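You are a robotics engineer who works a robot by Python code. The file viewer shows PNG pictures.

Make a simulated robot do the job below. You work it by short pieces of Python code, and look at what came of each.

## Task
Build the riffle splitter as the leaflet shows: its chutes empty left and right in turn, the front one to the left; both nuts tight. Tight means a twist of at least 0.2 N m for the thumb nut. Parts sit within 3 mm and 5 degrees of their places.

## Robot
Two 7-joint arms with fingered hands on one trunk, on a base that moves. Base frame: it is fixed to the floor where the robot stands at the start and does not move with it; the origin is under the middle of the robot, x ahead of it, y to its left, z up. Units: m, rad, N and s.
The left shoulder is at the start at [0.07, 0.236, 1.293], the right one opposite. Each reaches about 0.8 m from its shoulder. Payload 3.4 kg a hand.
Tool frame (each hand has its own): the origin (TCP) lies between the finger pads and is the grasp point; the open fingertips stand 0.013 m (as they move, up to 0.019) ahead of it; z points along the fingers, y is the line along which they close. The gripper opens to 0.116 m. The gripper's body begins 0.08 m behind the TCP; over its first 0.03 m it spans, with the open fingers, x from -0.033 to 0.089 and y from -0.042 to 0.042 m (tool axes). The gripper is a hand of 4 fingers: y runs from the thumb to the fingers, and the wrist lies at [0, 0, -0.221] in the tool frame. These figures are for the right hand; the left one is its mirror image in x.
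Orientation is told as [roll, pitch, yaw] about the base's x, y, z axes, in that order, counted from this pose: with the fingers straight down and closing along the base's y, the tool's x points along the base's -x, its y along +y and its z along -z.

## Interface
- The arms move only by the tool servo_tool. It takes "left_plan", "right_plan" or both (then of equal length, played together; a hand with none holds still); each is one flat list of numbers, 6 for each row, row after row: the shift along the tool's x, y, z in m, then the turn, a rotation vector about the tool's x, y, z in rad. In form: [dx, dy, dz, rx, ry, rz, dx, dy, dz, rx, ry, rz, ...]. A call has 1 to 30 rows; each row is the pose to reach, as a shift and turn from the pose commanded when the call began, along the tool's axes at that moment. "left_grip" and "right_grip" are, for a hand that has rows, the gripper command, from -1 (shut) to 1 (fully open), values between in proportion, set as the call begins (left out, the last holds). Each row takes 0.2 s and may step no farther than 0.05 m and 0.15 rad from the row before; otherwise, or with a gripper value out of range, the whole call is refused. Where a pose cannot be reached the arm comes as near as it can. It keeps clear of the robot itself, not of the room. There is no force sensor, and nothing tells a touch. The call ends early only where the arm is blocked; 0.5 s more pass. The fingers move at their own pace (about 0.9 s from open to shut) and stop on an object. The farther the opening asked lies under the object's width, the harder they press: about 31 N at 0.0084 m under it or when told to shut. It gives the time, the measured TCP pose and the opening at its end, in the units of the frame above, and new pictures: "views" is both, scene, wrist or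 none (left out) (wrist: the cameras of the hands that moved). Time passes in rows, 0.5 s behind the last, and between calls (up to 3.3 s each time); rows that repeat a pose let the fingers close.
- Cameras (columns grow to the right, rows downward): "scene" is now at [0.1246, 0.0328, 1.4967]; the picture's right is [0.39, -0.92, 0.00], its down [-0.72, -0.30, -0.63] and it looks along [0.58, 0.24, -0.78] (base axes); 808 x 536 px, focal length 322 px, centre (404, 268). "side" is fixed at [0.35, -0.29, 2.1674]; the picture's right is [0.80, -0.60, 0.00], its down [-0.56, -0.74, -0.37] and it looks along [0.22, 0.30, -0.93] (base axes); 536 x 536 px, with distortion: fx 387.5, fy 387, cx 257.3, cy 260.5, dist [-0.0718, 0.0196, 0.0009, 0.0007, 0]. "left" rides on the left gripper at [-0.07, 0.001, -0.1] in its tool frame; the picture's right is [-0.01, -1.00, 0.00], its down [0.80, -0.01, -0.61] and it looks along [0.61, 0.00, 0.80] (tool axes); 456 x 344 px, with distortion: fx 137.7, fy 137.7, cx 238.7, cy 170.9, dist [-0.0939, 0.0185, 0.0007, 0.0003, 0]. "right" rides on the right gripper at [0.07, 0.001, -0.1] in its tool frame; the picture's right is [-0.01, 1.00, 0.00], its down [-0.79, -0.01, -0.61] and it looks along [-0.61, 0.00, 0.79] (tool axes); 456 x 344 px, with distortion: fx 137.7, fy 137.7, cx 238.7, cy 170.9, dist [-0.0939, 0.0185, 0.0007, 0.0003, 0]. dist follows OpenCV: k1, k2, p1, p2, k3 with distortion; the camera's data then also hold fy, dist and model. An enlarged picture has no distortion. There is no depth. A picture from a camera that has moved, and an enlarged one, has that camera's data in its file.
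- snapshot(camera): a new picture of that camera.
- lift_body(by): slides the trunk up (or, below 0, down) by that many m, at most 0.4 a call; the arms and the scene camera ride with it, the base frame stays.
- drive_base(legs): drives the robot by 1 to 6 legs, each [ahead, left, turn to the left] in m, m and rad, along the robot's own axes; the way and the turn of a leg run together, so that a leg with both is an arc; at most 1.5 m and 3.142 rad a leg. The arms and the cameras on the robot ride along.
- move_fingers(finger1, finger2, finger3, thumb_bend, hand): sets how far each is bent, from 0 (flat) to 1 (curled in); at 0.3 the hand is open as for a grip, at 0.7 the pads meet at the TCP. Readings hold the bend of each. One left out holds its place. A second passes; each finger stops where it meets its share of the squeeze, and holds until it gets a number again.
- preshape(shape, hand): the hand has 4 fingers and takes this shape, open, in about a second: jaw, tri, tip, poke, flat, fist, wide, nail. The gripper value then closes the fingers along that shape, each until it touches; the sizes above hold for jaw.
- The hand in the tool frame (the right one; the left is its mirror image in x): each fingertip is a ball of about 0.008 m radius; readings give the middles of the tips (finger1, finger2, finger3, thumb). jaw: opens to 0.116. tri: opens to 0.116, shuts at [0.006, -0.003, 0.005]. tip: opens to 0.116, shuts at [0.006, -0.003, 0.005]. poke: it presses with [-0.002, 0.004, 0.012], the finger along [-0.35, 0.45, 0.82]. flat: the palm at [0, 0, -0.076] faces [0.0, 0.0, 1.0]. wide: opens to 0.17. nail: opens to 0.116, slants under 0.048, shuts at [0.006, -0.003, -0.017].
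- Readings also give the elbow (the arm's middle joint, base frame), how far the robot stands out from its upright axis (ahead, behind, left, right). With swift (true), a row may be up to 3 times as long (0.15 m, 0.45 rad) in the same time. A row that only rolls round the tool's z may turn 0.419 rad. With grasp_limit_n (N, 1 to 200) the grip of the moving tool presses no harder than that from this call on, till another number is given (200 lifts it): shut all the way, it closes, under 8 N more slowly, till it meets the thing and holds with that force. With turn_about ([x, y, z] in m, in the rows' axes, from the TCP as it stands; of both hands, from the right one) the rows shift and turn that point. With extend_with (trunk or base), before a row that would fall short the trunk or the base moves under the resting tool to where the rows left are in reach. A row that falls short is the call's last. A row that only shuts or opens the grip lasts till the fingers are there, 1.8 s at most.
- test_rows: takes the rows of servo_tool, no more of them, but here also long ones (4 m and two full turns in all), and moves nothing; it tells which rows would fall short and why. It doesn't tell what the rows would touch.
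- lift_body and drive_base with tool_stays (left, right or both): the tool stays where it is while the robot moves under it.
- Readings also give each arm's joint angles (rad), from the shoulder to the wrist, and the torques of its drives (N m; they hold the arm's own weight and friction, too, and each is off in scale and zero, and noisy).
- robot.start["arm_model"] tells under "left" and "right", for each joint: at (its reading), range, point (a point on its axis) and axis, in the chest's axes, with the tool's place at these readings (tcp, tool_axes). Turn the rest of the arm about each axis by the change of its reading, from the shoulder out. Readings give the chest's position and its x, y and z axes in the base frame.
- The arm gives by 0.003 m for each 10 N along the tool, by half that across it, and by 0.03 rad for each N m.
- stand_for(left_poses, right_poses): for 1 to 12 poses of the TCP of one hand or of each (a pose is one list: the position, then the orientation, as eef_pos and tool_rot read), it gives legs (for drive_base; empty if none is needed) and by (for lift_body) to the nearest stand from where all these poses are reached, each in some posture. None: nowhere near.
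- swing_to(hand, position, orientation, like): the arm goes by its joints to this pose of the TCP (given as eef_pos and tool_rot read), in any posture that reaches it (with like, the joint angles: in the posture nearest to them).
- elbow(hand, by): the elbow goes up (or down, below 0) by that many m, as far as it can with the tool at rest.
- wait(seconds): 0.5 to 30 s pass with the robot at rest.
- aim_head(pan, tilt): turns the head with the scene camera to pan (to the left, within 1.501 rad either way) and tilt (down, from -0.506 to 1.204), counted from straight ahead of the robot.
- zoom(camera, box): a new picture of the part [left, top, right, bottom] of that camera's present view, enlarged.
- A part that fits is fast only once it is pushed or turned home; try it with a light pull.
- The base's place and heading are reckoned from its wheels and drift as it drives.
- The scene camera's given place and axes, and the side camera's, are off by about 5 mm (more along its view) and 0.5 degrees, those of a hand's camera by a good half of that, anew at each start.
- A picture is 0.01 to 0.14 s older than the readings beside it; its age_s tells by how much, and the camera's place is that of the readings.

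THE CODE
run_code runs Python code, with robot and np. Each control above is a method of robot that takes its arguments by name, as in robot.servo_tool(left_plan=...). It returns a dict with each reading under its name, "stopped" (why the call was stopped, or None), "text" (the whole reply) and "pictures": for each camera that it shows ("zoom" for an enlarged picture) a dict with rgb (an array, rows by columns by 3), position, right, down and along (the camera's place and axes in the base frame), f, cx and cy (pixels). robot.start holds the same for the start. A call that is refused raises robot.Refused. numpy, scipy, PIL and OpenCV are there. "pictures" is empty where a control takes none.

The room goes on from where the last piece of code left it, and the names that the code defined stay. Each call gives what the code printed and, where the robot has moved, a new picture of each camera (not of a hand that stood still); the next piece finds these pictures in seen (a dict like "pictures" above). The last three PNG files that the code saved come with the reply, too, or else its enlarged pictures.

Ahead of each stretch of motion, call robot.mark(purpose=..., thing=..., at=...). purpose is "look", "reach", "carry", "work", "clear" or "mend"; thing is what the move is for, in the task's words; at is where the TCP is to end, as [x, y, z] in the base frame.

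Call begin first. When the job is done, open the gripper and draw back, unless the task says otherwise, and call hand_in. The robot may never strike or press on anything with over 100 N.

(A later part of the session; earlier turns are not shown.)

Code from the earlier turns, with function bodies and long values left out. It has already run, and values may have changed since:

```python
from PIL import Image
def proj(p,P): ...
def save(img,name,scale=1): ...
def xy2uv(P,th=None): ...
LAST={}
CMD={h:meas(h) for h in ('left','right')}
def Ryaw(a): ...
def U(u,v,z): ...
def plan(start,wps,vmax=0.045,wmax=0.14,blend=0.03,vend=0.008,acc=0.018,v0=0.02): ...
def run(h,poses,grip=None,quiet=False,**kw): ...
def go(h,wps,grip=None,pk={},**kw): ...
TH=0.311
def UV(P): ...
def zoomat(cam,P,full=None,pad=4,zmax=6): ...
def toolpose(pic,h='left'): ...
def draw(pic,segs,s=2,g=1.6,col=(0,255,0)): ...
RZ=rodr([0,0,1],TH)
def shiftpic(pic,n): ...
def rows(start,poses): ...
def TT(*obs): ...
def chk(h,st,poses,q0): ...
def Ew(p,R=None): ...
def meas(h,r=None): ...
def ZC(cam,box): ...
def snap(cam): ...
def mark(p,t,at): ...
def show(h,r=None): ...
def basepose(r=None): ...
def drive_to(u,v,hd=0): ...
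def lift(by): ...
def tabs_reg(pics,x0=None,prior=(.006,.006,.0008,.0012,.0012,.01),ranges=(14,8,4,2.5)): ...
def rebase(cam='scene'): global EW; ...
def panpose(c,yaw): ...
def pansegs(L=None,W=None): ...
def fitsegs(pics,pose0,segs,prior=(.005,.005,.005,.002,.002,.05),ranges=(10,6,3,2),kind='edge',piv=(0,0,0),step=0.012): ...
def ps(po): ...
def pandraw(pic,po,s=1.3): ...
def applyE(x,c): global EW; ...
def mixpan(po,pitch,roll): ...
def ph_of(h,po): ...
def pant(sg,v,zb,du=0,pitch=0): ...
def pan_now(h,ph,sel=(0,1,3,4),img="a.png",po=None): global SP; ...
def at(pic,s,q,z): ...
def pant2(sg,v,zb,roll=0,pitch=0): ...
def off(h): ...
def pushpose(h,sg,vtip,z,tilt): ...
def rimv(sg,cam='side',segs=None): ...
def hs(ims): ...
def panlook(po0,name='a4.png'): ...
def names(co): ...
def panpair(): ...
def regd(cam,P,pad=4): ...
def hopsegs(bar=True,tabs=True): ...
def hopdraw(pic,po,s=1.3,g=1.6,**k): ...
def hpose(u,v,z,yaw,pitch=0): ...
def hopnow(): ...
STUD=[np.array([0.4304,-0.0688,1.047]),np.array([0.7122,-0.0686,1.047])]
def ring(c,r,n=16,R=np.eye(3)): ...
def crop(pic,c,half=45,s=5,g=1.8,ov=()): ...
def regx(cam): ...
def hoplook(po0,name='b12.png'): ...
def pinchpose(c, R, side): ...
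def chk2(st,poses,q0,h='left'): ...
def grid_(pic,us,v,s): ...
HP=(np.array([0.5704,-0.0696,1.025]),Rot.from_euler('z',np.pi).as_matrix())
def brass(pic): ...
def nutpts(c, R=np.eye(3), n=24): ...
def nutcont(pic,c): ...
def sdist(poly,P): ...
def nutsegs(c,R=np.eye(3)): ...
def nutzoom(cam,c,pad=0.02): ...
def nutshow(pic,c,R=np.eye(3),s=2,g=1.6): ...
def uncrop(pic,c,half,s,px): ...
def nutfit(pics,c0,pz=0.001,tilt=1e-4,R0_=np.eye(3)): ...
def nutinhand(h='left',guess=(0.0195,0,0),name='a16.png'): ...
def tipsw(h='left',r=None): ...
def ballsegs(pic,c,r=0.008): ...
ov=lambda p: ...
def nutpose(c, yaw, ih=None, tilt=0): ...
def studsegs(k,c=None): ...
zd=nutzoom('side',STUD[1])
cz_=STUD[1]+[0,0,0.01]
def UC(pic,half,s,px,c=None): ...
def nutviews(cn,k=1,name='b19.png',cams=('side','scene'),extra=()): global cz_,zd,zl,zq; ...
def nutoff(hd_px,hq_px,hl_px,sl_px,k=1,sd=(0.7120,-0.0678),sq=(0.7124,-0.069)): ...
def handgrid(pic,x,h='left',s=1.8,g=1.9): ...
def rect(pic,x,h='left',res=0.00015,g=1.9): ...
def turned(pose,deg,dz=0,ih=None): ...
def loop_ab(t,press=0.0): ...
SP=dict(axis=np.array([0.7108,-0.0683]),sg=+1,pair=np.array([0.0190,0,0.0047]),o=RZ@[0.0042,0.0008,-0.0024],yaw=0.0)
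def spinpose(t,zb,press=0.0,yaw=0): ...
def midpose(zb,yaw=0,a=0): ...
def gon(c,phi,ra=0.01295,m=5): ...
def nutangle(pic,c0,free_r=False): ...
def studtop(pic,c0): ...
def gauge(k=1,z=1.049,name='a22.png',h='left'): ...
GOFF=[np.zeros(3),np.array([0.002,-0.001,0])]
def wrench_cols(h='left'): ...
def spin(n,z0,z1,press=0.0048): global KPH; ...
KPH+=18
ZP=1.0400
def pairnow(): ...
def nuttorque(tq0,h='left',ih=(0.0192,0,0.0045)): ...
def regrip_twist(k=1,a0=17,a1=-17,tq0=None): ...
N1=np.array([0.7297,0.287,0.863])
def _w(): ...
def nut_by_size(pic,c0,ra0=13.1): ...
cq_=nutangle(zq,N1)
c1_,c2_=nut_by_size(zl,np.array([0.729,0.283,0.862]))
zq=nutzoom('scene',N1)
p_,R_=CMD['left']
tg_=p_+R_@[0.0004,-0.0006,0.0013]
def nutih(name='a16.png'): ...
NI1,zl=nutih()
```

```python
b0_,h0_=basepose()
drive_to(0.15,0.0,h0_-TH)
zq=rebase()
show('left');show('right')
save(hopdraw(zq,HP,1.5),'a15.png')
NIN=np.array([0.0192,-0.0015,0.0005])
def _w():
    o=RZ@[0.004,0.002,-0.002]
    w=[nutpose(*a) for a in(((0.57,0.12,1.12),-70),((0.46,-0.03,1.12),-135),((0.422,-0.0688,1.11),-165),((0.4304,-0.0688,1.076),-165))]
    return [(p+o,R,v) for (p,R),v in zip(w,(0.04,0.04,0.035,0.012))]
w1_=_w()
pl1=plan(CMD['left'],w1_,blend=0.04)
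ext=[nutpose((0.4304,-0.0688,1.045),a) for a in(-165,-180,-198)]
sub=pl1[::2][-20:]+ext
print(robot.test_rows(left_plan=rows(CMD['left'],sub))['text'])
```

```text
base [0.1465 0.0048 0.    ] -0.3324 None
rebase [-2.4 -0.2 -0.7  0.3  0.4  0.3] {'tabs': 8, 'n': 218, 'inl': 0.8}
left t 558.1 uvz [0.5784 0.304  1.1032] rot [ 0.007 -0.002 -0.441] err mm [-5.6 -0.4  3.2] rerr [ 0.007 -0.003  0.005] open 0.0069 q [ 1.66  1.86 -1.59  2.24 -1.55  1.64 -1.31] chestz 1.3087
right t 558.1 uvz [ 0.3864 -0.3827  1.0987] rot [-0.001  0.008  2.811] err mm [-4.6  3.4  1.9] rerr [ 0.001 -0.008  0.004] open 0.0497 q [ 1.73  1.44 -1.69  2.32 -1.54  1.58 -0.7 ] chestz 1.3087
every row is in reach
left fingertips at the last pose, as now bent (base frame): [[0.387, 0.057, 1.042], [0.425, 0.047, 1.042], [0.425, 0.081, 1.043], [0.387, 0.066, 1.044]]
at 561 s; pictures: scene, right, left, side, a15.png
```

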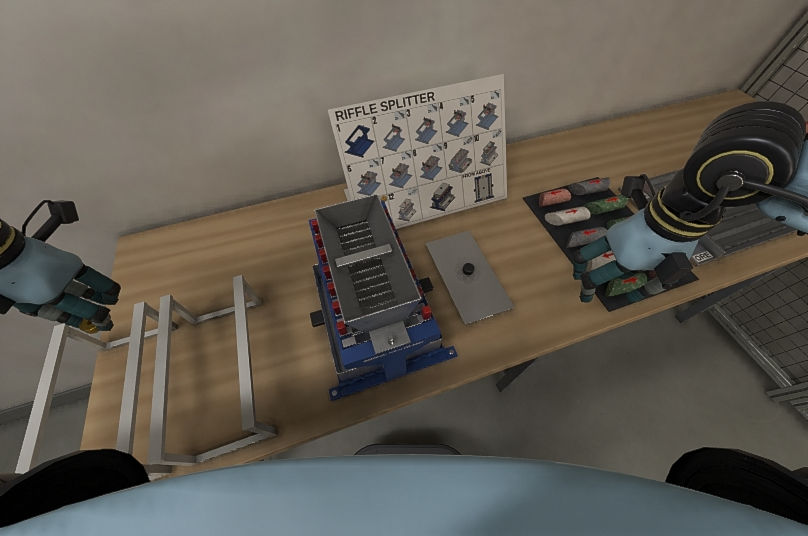

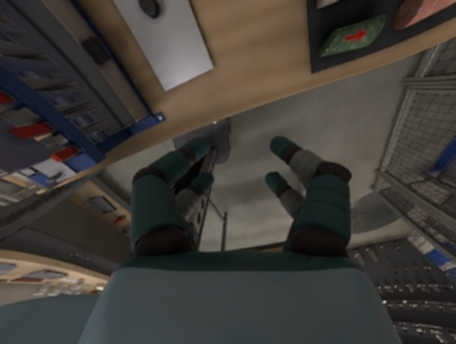

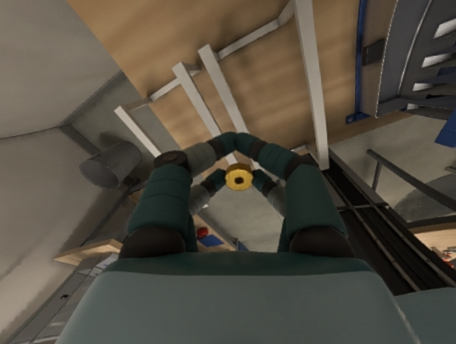

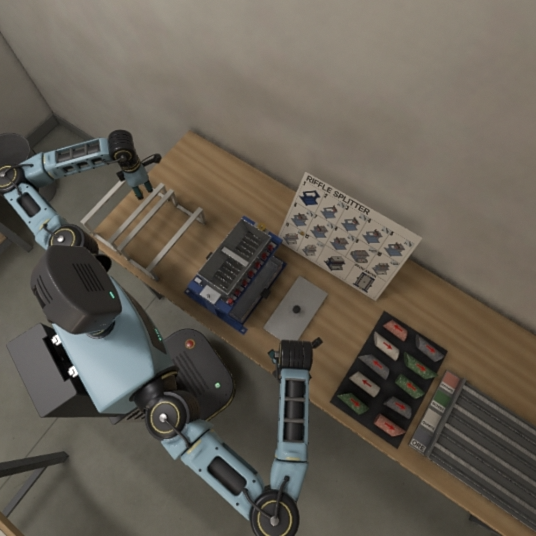

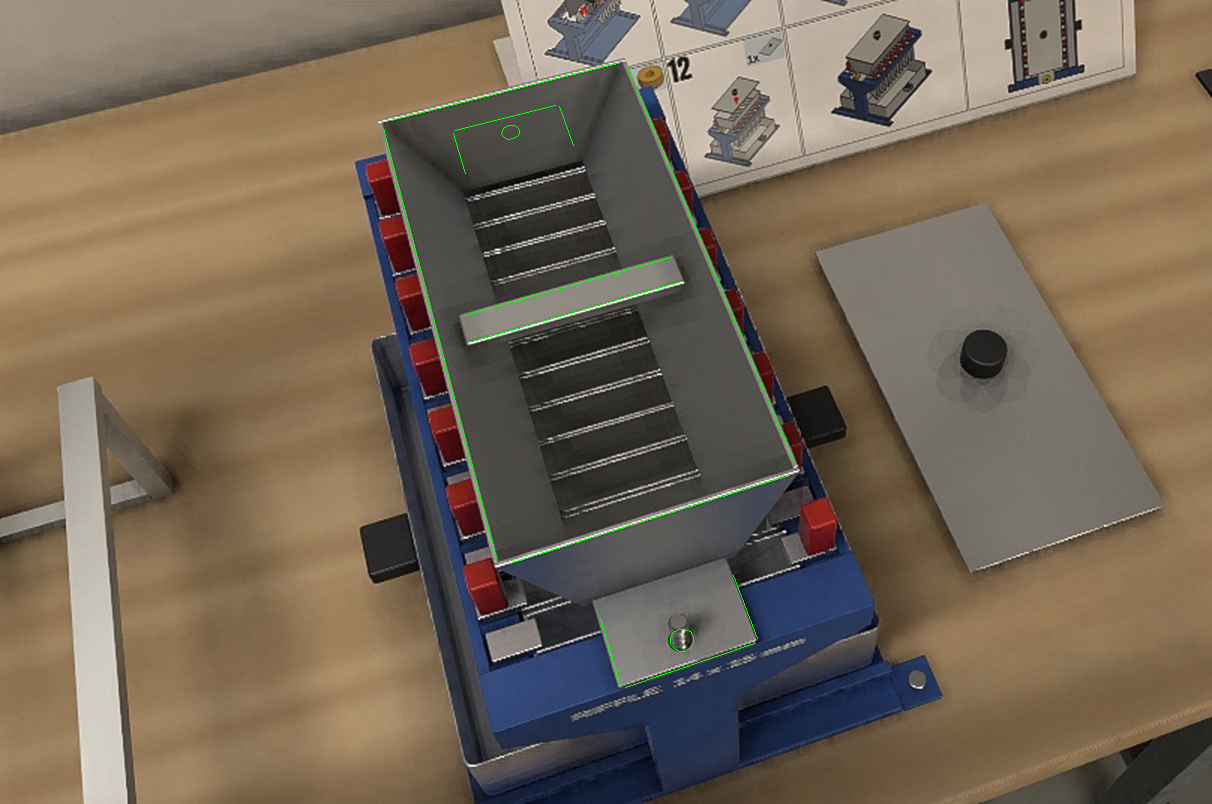

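```python
zq0=nutzoom('scene',STUD[0]);zd0=nutzoom('side',STUD[0])
mark('carry','thumb nut',nutpose((0.4304,-0.0688,1.058),-165)[0])
go('left',w1_,pk=dict(blend=0.04,v0=0.015,vend=0.005))
NI1,_=nutih()
def frontviews(name='b19.png'):
    global zl,zd,zq,cz_
    cz_=STUD[0]+[0,0,0.005]
    zl=zoomat('left',[STUD[0]+[a*0.03,b*0.036,c] for a in(1,-1) for b in(1,-1) for c in(-0.02,0.012)])
    zd=nutzoom('side',STUD[0]);zq=nutzoom('scene',STUD[0])
    save(draw(zl,studsegs(0),2.4,1.5),'a19.png')
    save(hs([crop(p_,cz_,h_,s_,1.9,[(studsegs(0),(255,0,0))]) for p_,h_,s_ in((zd,70,6),(zq,120,4))]),name)
frontviews()
```

```text
left t 571.6 uvz [ 0.4135 -0.0749  1.0764] rot [-0.005  0.005 -2.872] err mm [-2.8 -1.7  1.9] rerr [ 0.007 -0.001  0.008] open 0.007 q [ 1.58  0.38 -1.61  2.24 -1.59  1.54 -2.25] chestz 1.3056
on plane [ 0.4348 -0.068   1.0751] ra 13.53 phi 6.1 q 0.53 by size [ 0.4322 -0.0688  1.0782] in hand [ 0.0166 -0.0015 -0.0023]
in hand on plane [ 0.0194 -0.0015  0.0008] [[-0.019, 0.0067, 0.0044], [0.0182, 0.016, 0.0042], [0.0196, -0.0179, 0.0036], [-0.0191, -0.0024, 0.0018]]
at 578 s; pictures: scene, left, side, a16.png, a19.png, b19.png
```

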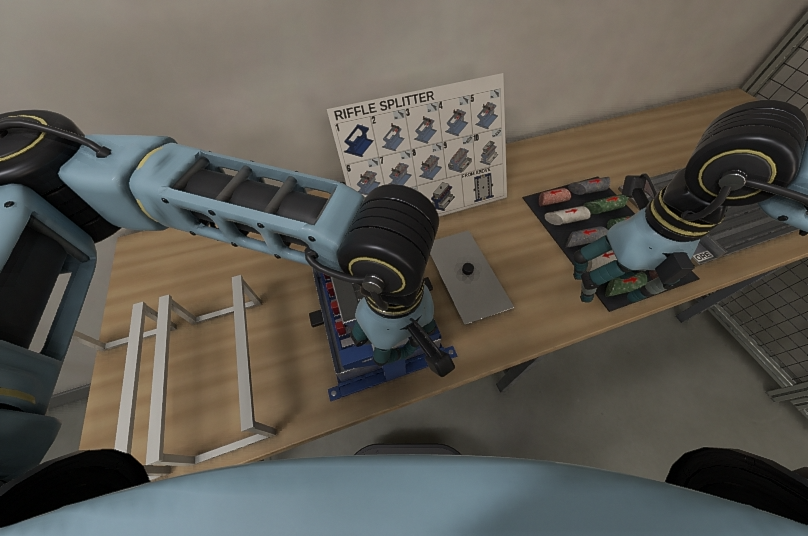

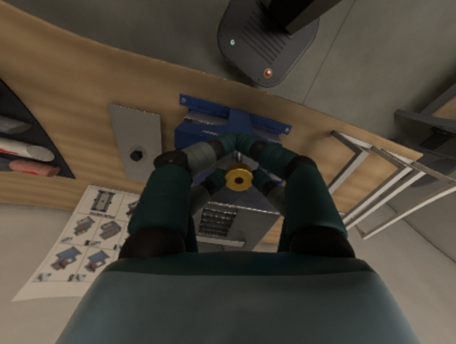

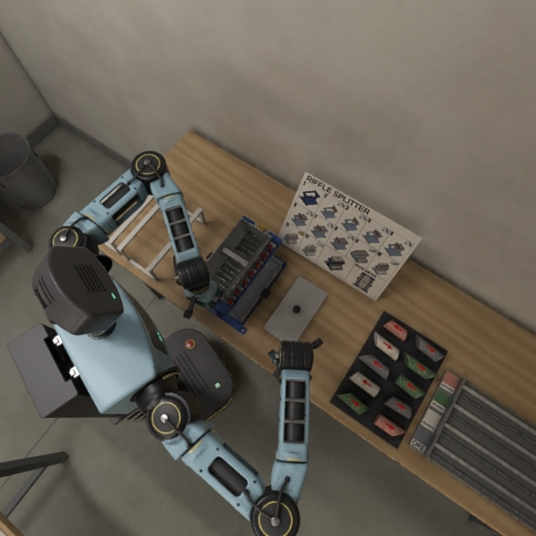

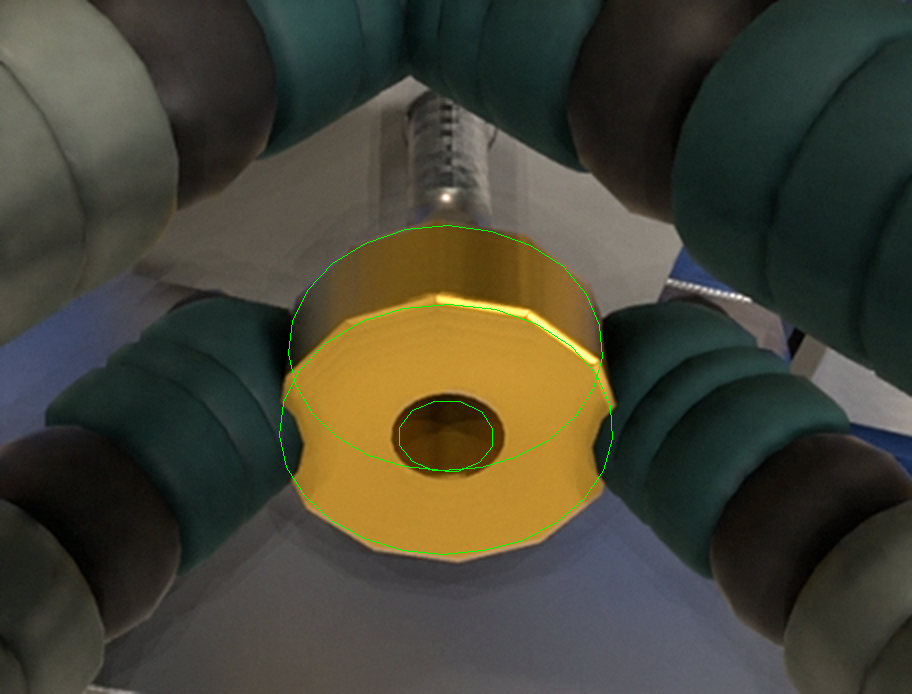

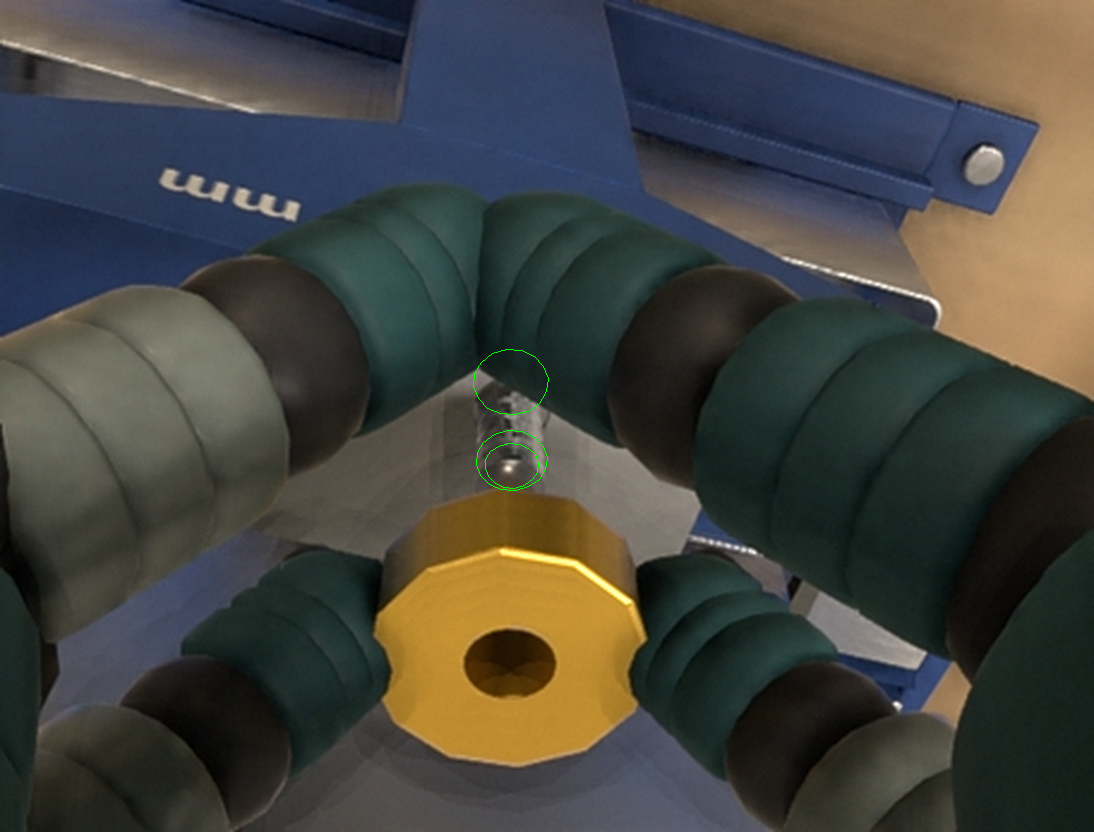

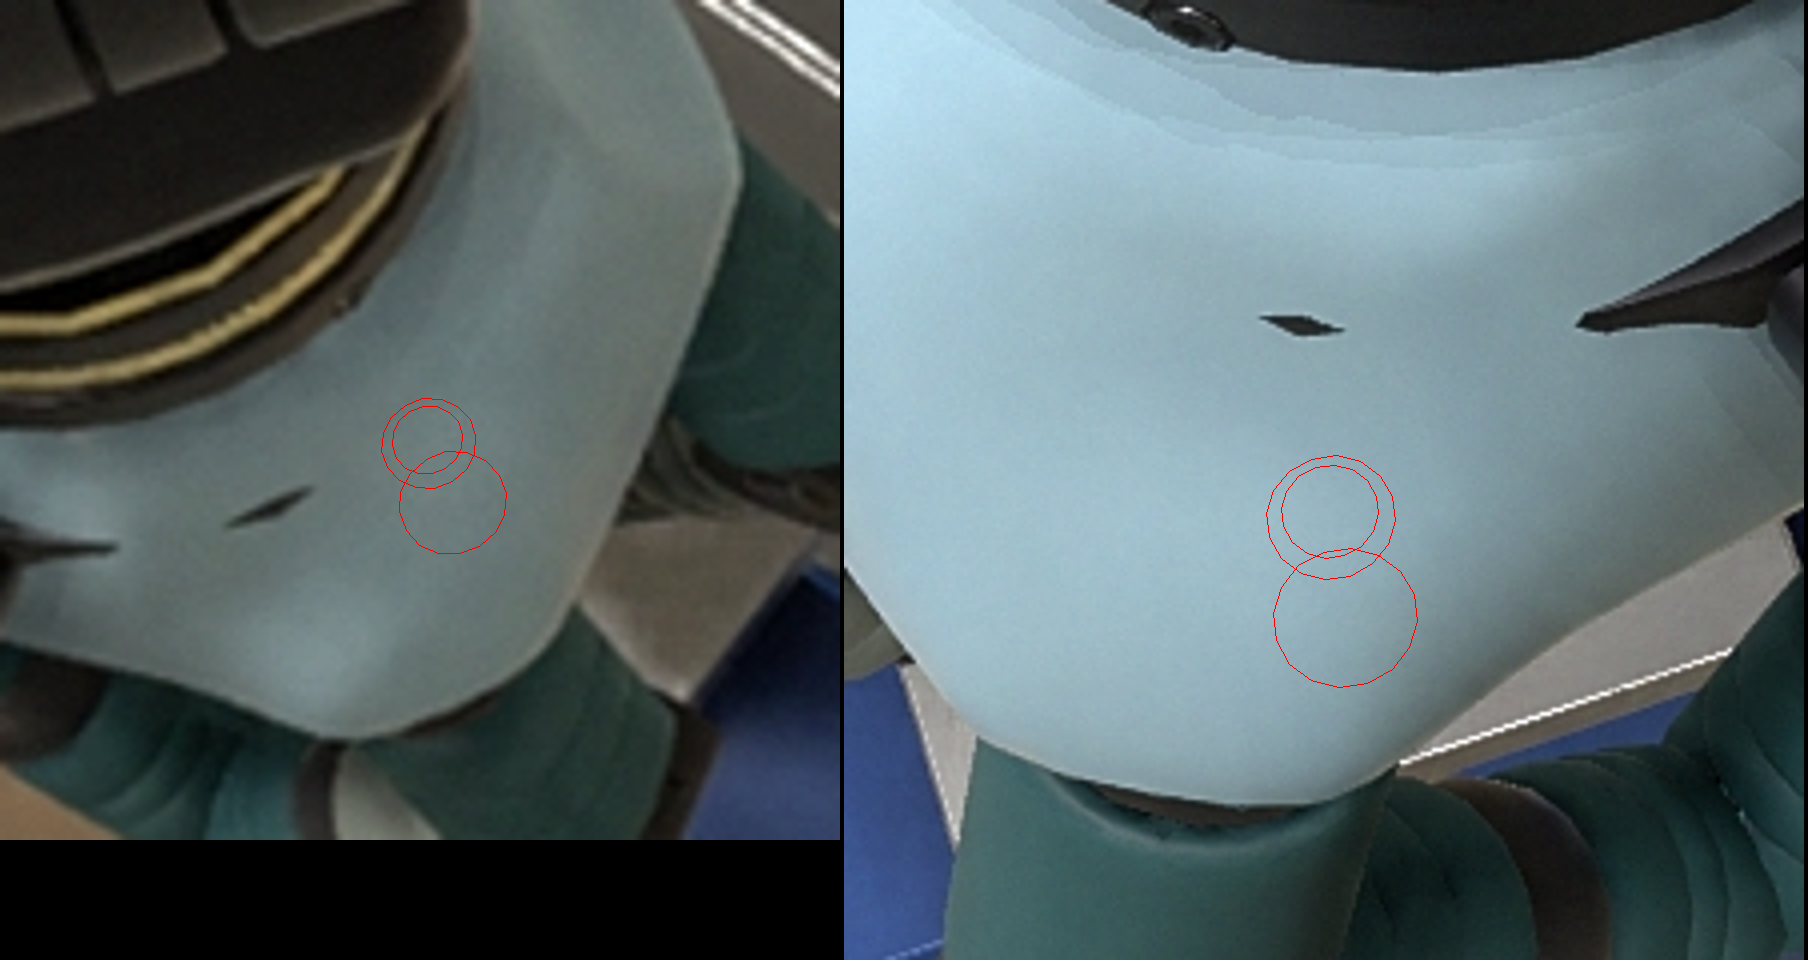

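```python
tp=toolpose(zl);zt=xy2uv(tp[0])[2];print('tcp',xy2uv(tp[0]))
print('stud base',at(zl,2.4,(511,414),1.0293),'top',at(zl,2.4,(511,497),1.047))
for dz in(-0.002,-0.0005,0.001): print('nut, in-hand z',dz,at(zl,2.4,(510,662),zt-dz))
fl_=snap('left');zz=ZC('left',[110,60,350,270])
x_,inf=tabs_reg([zz],prior=(.004,.004,.004,.003,.003,.005),ranges=(8,5,3,2));print(x_.round(4),xy2uv(x_[:3]),inf)
zs_=shiftpic(zz,x_)
save(hs([hopdraw(zz,HP,2.0),hopdraw(zs_,HP,2.0)]),'a23.png')
```

```text
tcp [ 0.4166 -0.0746  1.0758]
stud base [ 0.4342 -0.0677  1.0293] top [ 0.4345 -0.0677  1.047 ]
nut, in-hand z -0.002 [ 0.4322 -0.0687  1.0778]
nut, in-hand z -0.0005 [ 0.4335 -0.0683  1.0763]
nut, in-hand z 0.001 [ 0.4347 -0.0679  1.0748]
[ 0.0031 -0.001  -0.0038 -0.0004 -0.0001  0.0002] [ 0.0027 -0.0019 -0.0038] {'tabs': 0, 'n': 6, 'inl': 1.0}
at 580 s; pictures: a23.png
```

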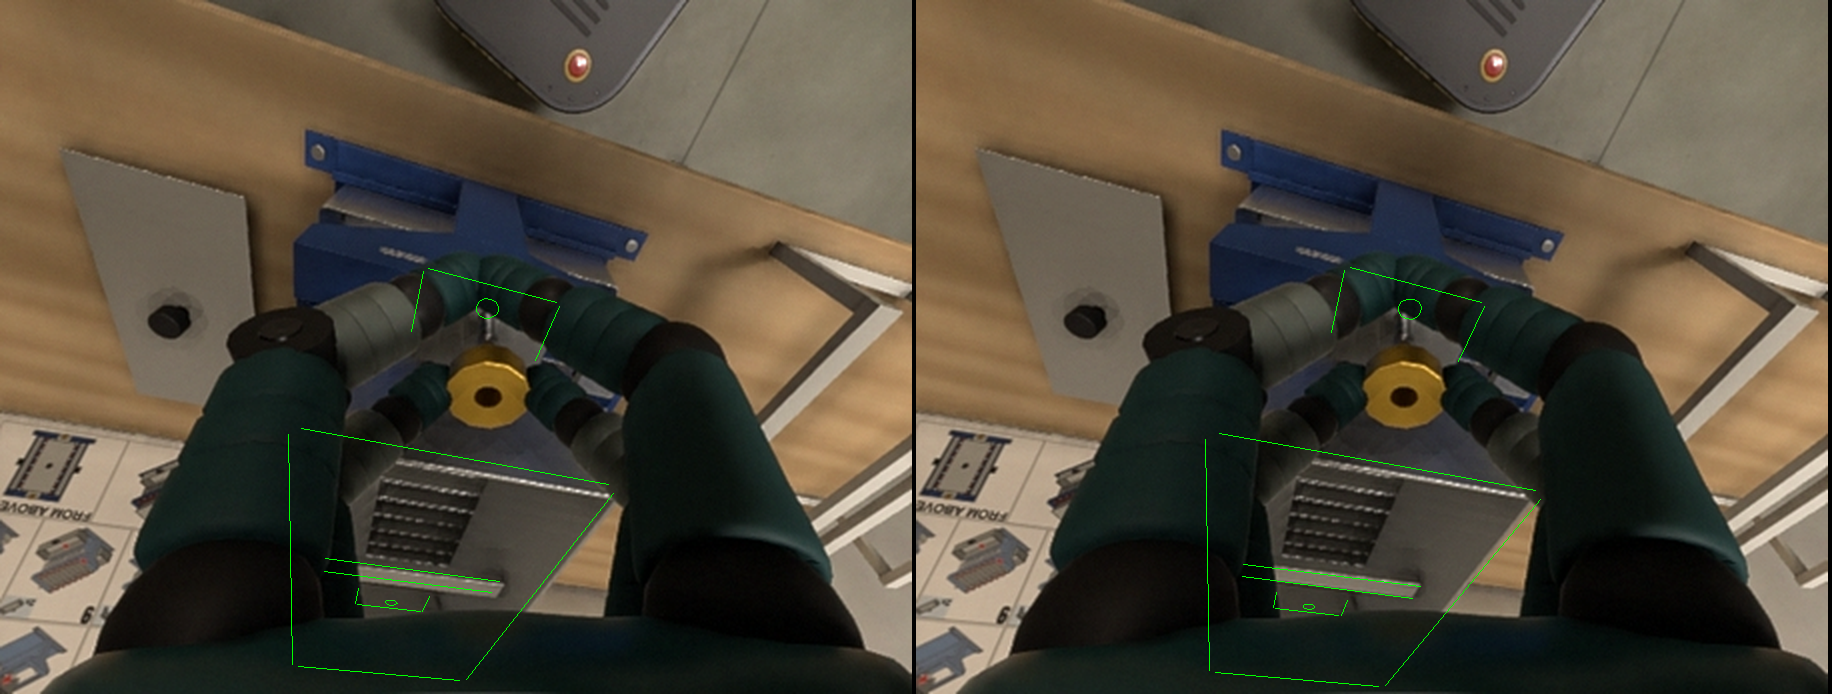

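```python
zq_=zoomat('scene',[[0.42,-0.21,0.85],[0.44,0.07,0.85]])
cam_=xy2uv(zz['position'])
zb1=ZC('left',[175,80,215,110]);zb2=ZC('left',[255,105,295,135]);zb3=ZC('left',[205,185,295,235])
save(hs([np.array(Image.fromarray(np.clip(p_['rgb']*2.0,0,255).astype(np.uint8)).resize((638,482),Image.LANCZOS)) for p_ in(zb1,zb2,zb3)]),'a23.png')
save(np.clip(zq_['rgb']*2.0,0,255),'b23.png',2)
```

```text
at 584 s; pictures: a23.png, b23.png
```

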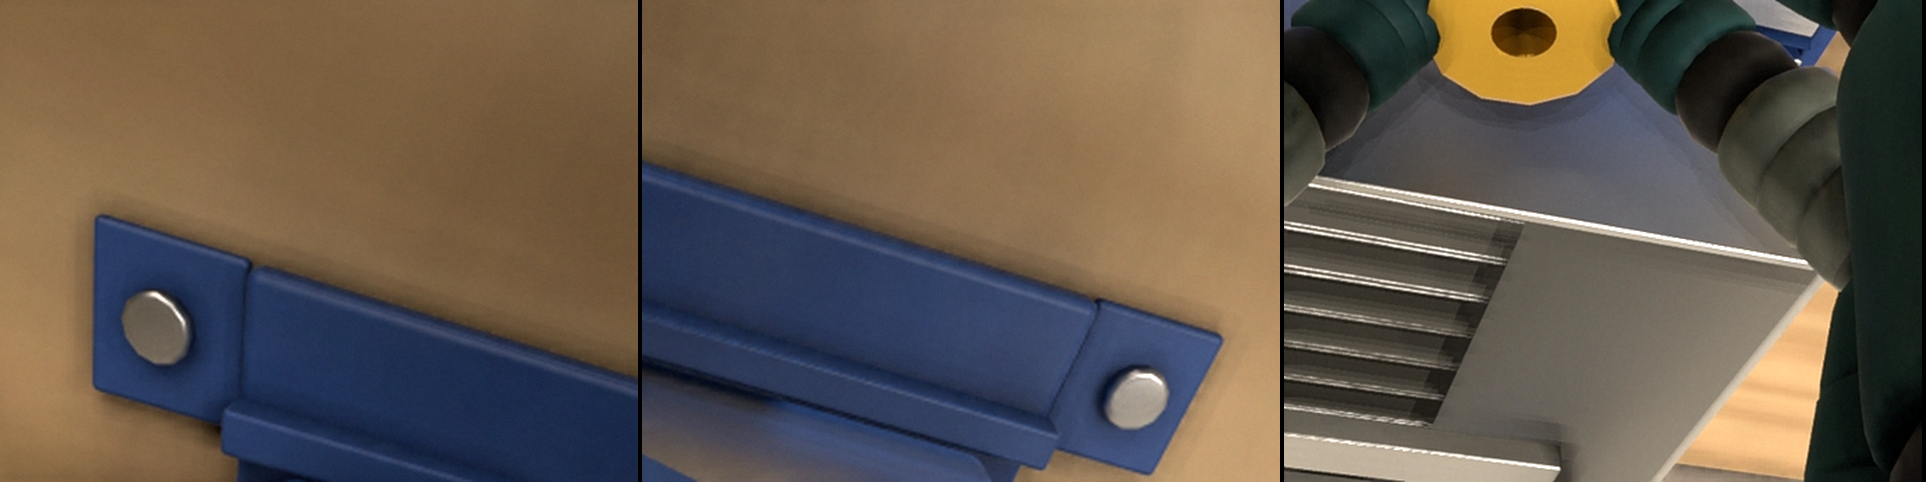

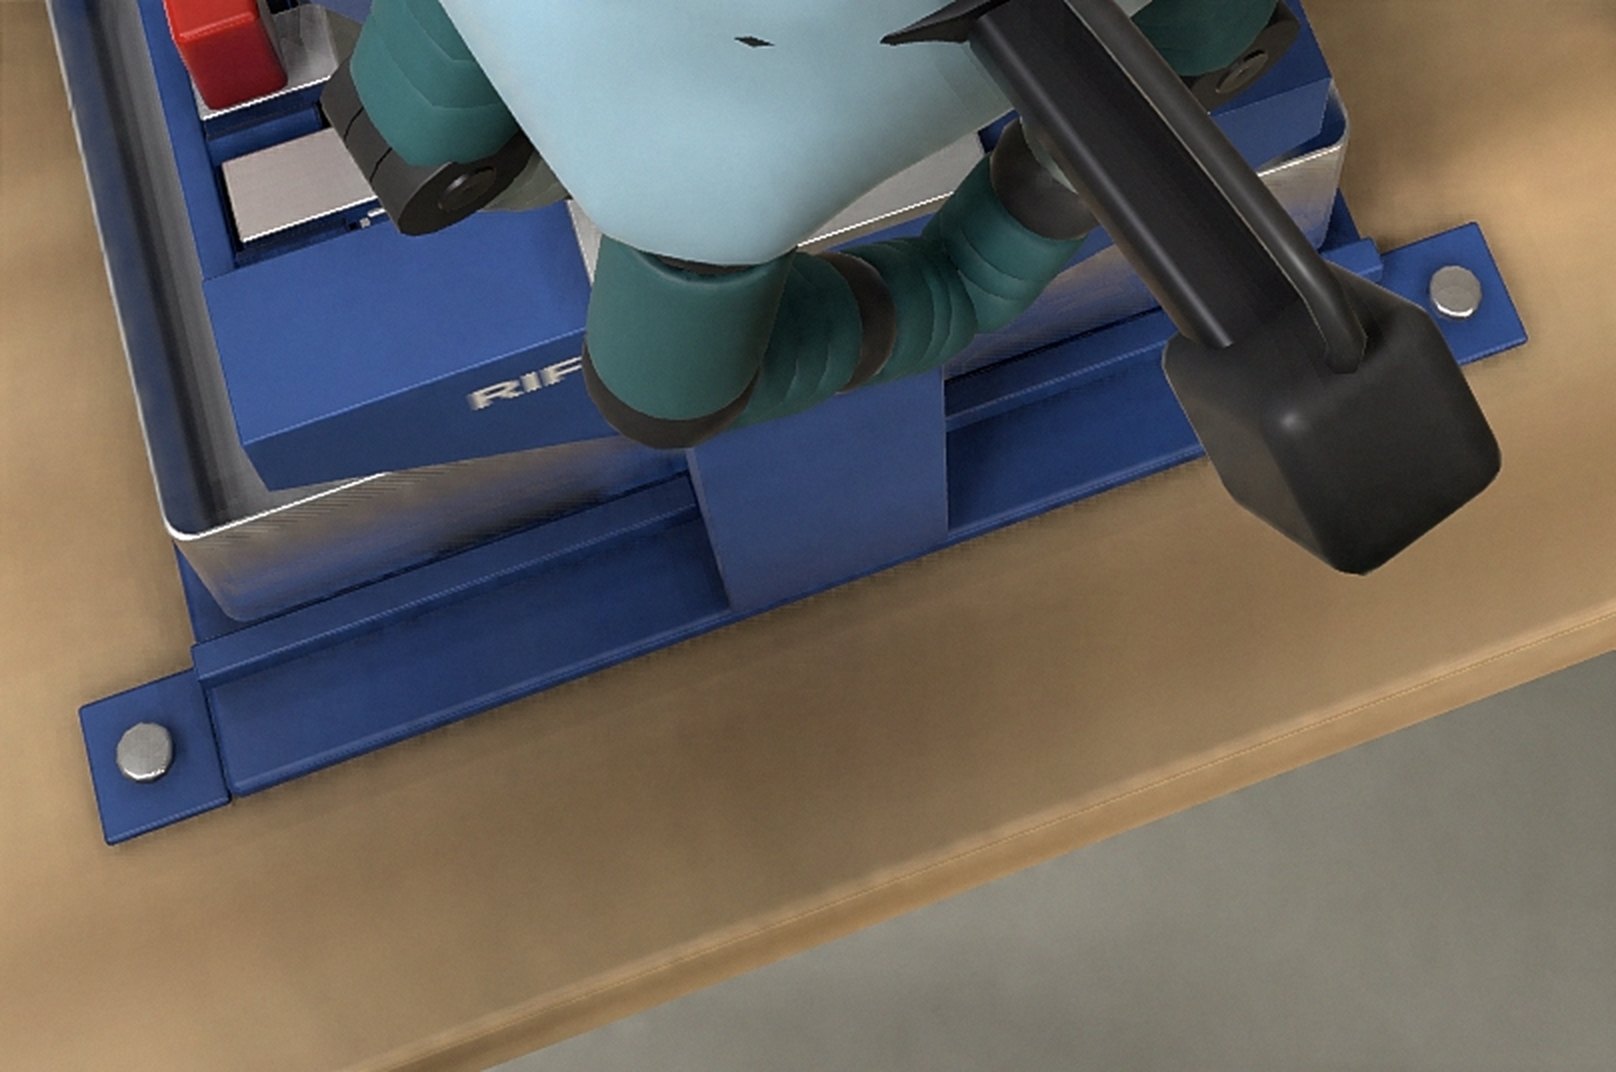

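```python
s_=638/456
print('cam',cam_)
print('bolt R',at(zb1,s_,(156,326),0.857),at(zq_,2,(1456,290),0.857))
print('bolt L',at(zb2,s_,(1137-642,396),0.857),at(zq_,2,(145,750),0.857))
print('rim outer',at(zb3,s_,(1400-1284,190),1.083),at(zb3,s_,(1700-1284,242),1.083),'corner',at(zb3,s_,(1818-1284,262),1.083))
print('bar front',at(zb3,s_,(1400-1284,448),1.071))
```

```text
cam [ 0.3519 -0.0925  1.1719]
bolt R [ 0.4351 -0.1895  0.857 ] [ 0.4315 -0.1911  0.857 ]
bolt L [0.4343 0.0526 0.857 ] [0.4318 0.0528 0.857 ]
rim outer [ 0.4623 -0.0788  1.083 ] [ 0.4619 -0.032   1.083 ] corner [ 0.4617 -0.0121  1.083 ]
bar front [ 0.5645 -0.0591  1.071 ]
at 584 s; pictures: none, as the robot has not moved
```

```python
p_,R_=CMD['left']
go('left',[(p_+RZ@[0.0006,0.0004,-0.012],R_,0.005)],pk=dict(v0=0.004,vend=0.002))
def frontlook():
    global zl
    zl=zoomat('left',[STUD[0]+[0.004+a*0.02,b*0.024,c] for a in(1,-1) for b in(1,-1) for c in(-0.015,0.015)])
    print('tcp',xy2uv(toolpose(zl)[0]),LAST['left_joint torques'])
    save(np.clip(zl['rgb']*1.7,0,255),'a19.png',2.4)
frontlook()
```

```text
left t 587.1 uvz [ 0.4165 -0.0746  1.0637] rot [-0.005  0.005 -2.872] err mm [-0.3 -1.7  1.2] rerr [ 0.007 -0.001  0.008] open 0.007 q [ 1.56  0.38 -1.64  2.24 -1.62  1.53 -2.25] chestz 1.3056
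tcp [ 0.4159 -0.0743  1.0631] [9.62, 0.2, 4.59, -0.5, -0.06, -0.1, 0.03]
at 588 s; pictures: scene, left, side, a19.png
```

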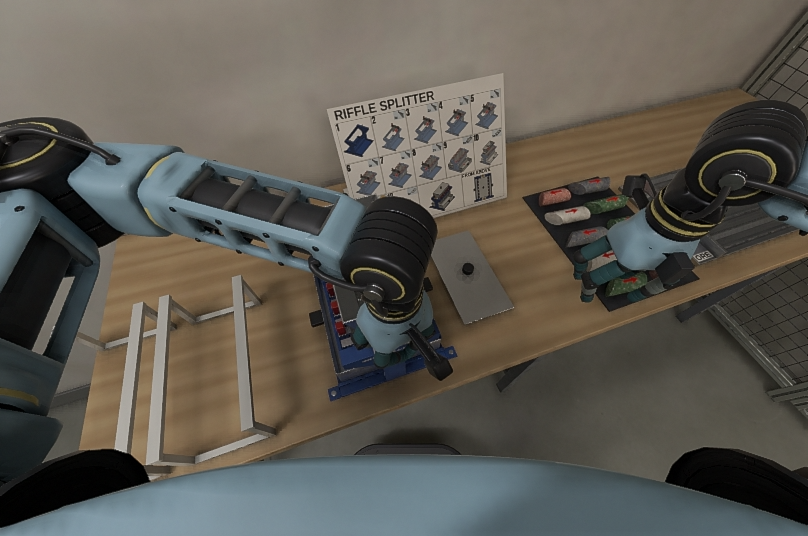

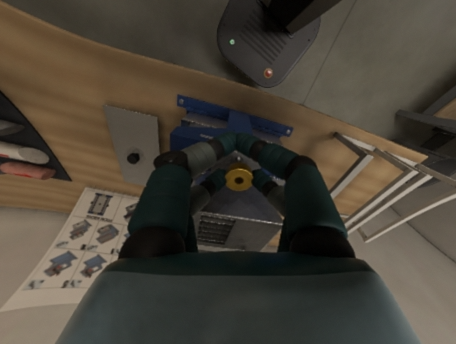

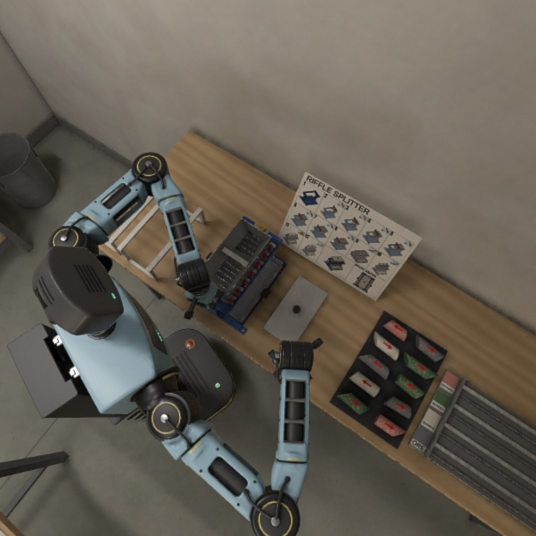

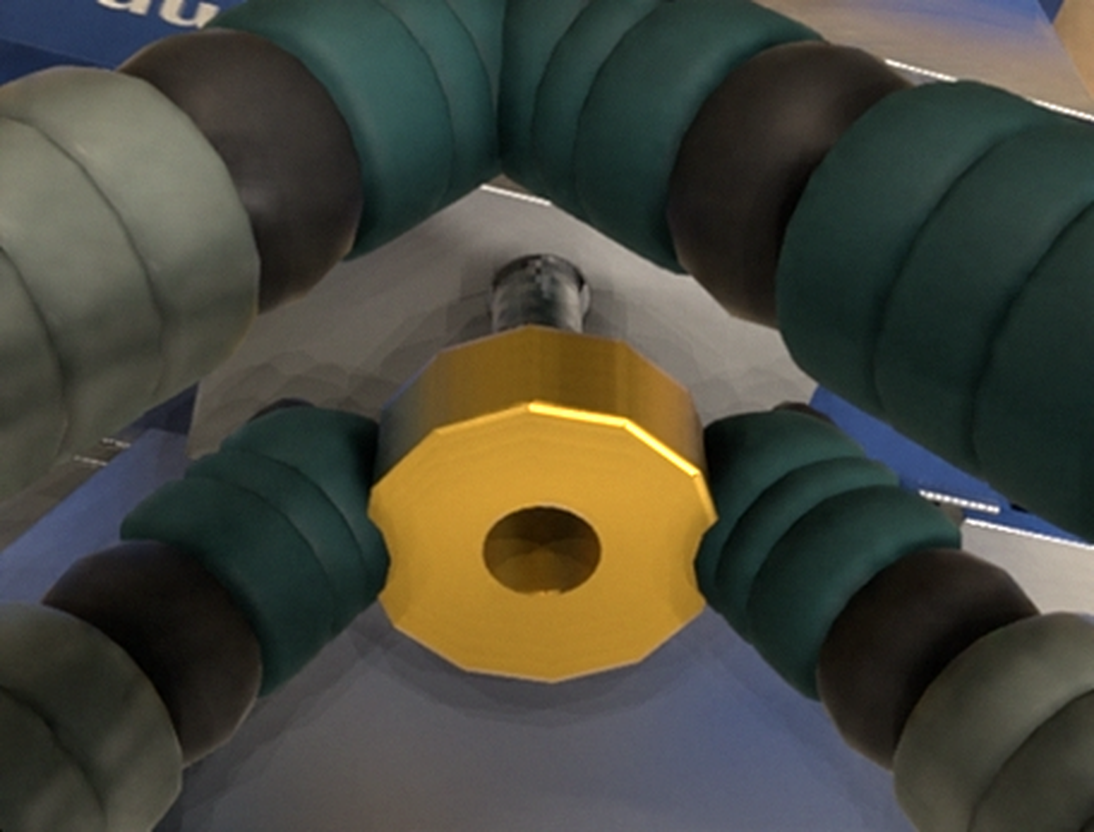

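```python
import inspect
frontlook()
tcp_=xy2uv(meas('left')[0]);print(tcp_, xy2uv(CMD['left'][0]), NIN, SP, KPH, GOFF, ZP)
print(at(zl,2.4,(540,297),1.0317), at(zl,2.4,(542,549),tcp_[2]+0.002))
p_,R_=meas('left');print('nut by NIN',xy2uv(p_+R_@NIN), tipsw())
```

```text
tcp [ 0.4159 -0.0743  1.0631] [9.62, 0.2, 4.59, -0.5, -0.06, -0.1, 0.03]
[ 0.4165 -0.0746  1.0637] [ 0.4168 -0.0728  1.0625] [ 0.0192 -0.0015  0.0005] {'axis': array([ 0.7132, -0.0678]), 'sg': 1, 'pair': array([0.019 , 0.    , 0.0047]), 'o': array([ 0.004 ,  0.0019, -0.002 ]), 'yaw': 0.0} 178 [array([0., 0., 0.]), array([ 0.002, -0.001,  0.   ])] 1.04
[ 0.4314 -0.0684  1.0317] [ 0.431  -0.0685  1.0657]
nut by NIN [ 0.4347 -0.068   1.0633] [[ 0.4    -0.0861  1.0592]
 [ 0.4384 -0.0851  1.0595]
 [ 0.4307 -0.0521  1.0603]
 [ 0.3975 -0.0773  1.0618]]
at 591 s; pictures: a19.png
```

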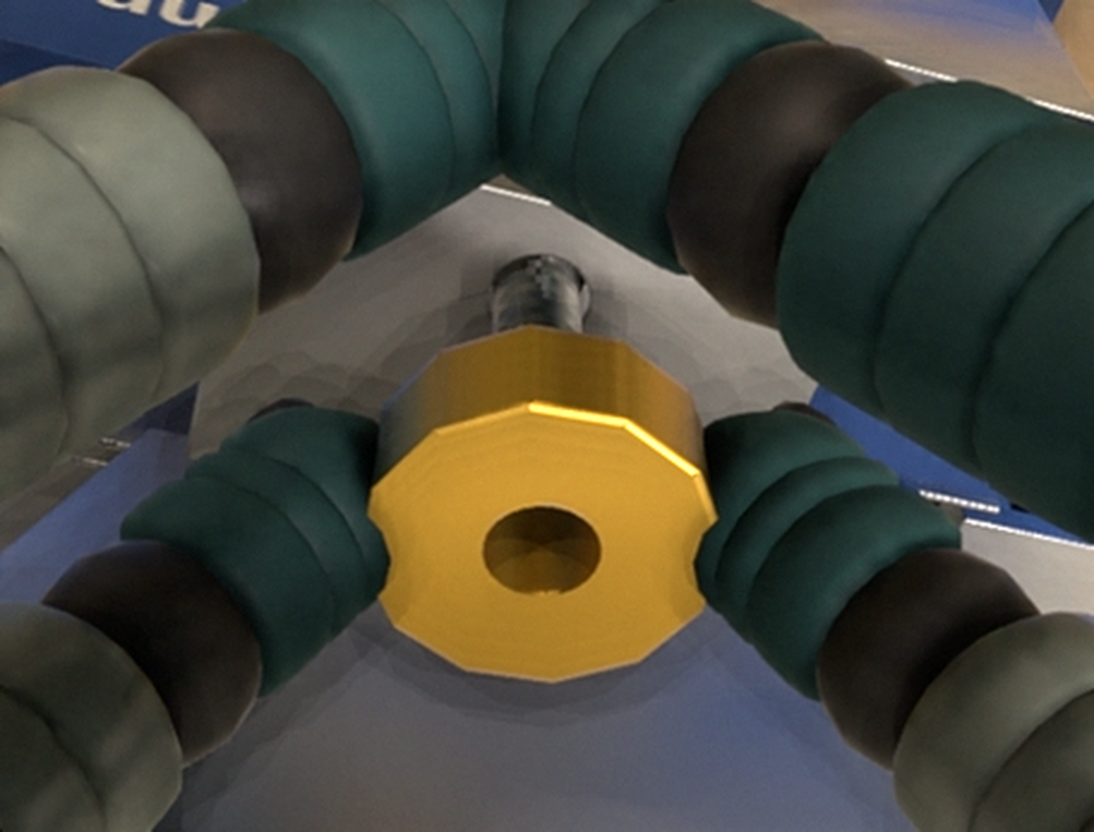

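```python
c0_=CMD['left'];mark('carry','front thumb nut',c0_[0]+[0,0,-0.014])
run('left',[(c0_[0]+U(0.0003*min(1,d_/0.002),0,0)-U(0,0,0)+[0,0,-d_],c0_[1]) for d_ in (0.0012,0.0028,0.0046,0.0064,0.008)])
frontlook();print(tipsw())
```

```text
left t 592.7 uvz [ 0.4153 -0.075   1.0545] rot [-0.003  0.005 -2.874] err mm [-1.8 -2.2  0. ] rerr [ 0.005 -0.003  0.006] open 0.007 q [ 1.55  0.38 -1.66  2.24 -1.65  1.51 -2.26] chestz 1.3056
tcp [ 0.418  -0.0734  1.0553] [9.41, 0.83, 4.37, -0.27, 0.0, -0.07, 0.07]
[[ 0.3988 -0.0865  1.05  ]
 [ 0.4371 -0.0856  1.0503]
 [ 0.4295 -0.0526  1.0511]
 [ 0.3963 -0.0777  1.0526]]
at 594 s; pictures: scene, left, side, a19.png
```

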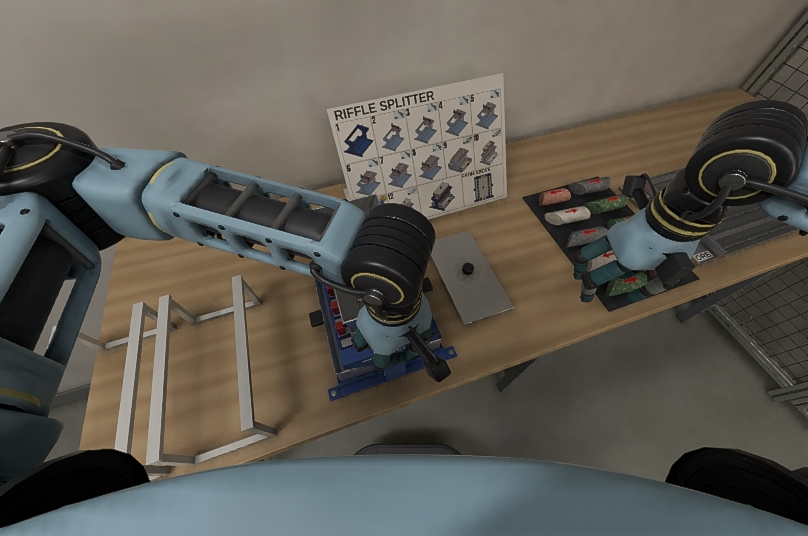

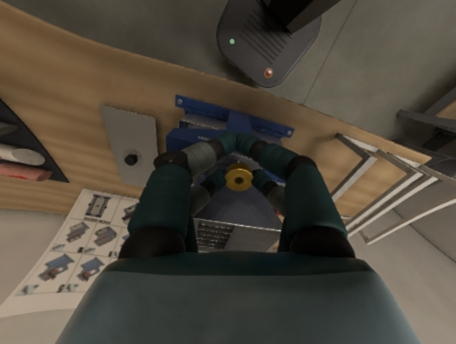

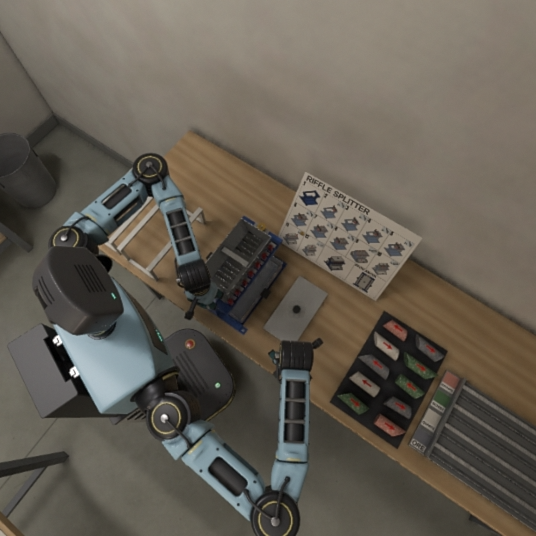

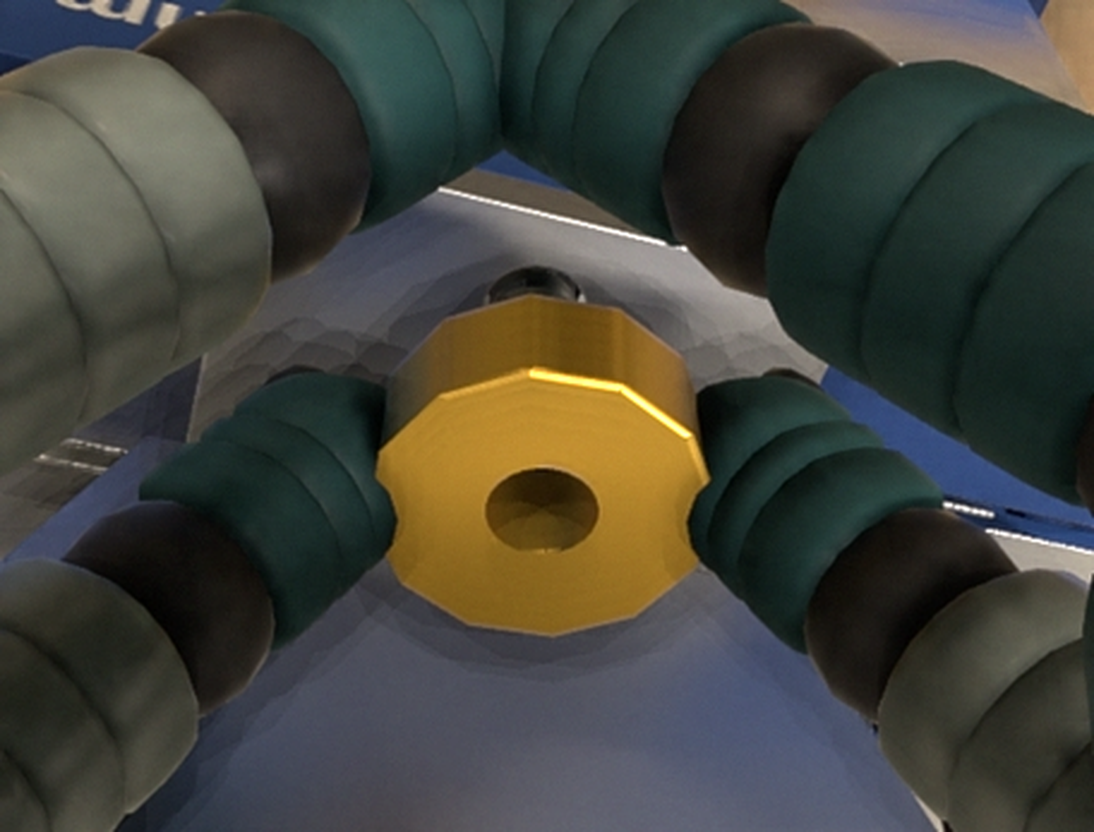

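```python
TQF_=np.array(LAST['left_joint torques'])
c0_=CMD['left']
run('left',[(c0_[0]+[0,0,-d_],c0_[1]) for d_ in (0.0015,0.0032,0.0048,0.006,0.0068)])
frontlook();print(tipsw());print(nuttorque(TQF_))
```

```text
left t 597.2 uvz [ 0.4152 -0.0743  1.0479] rot [-0.005  0.005 -2.874] err mm [-1.9 -1.5  0.2] rerr [ 0.007 -0.001  0.006] open 0.0069 q [ 1.54  0.38 -1.68  2.24 -1.67  1.5  -2.25] chestz 1.3069
tcp [ 0.4171 -0.0738  1.0479] [9.26, -0.3, 4.37, 0.77, 0.78, -0.01, 0.16]
[[ 0.3987 -0.0858  1.0434]
 [ 0.437  -0.0849  1.0437]
 [ 0.4294 -0.0519  1.0445]
 [ 0.3962 -0.0771  1.046 ]]
[-3.46  0.97  2.54  0.04]
at 598 s; pictures: scene, left, side, a19.png
```

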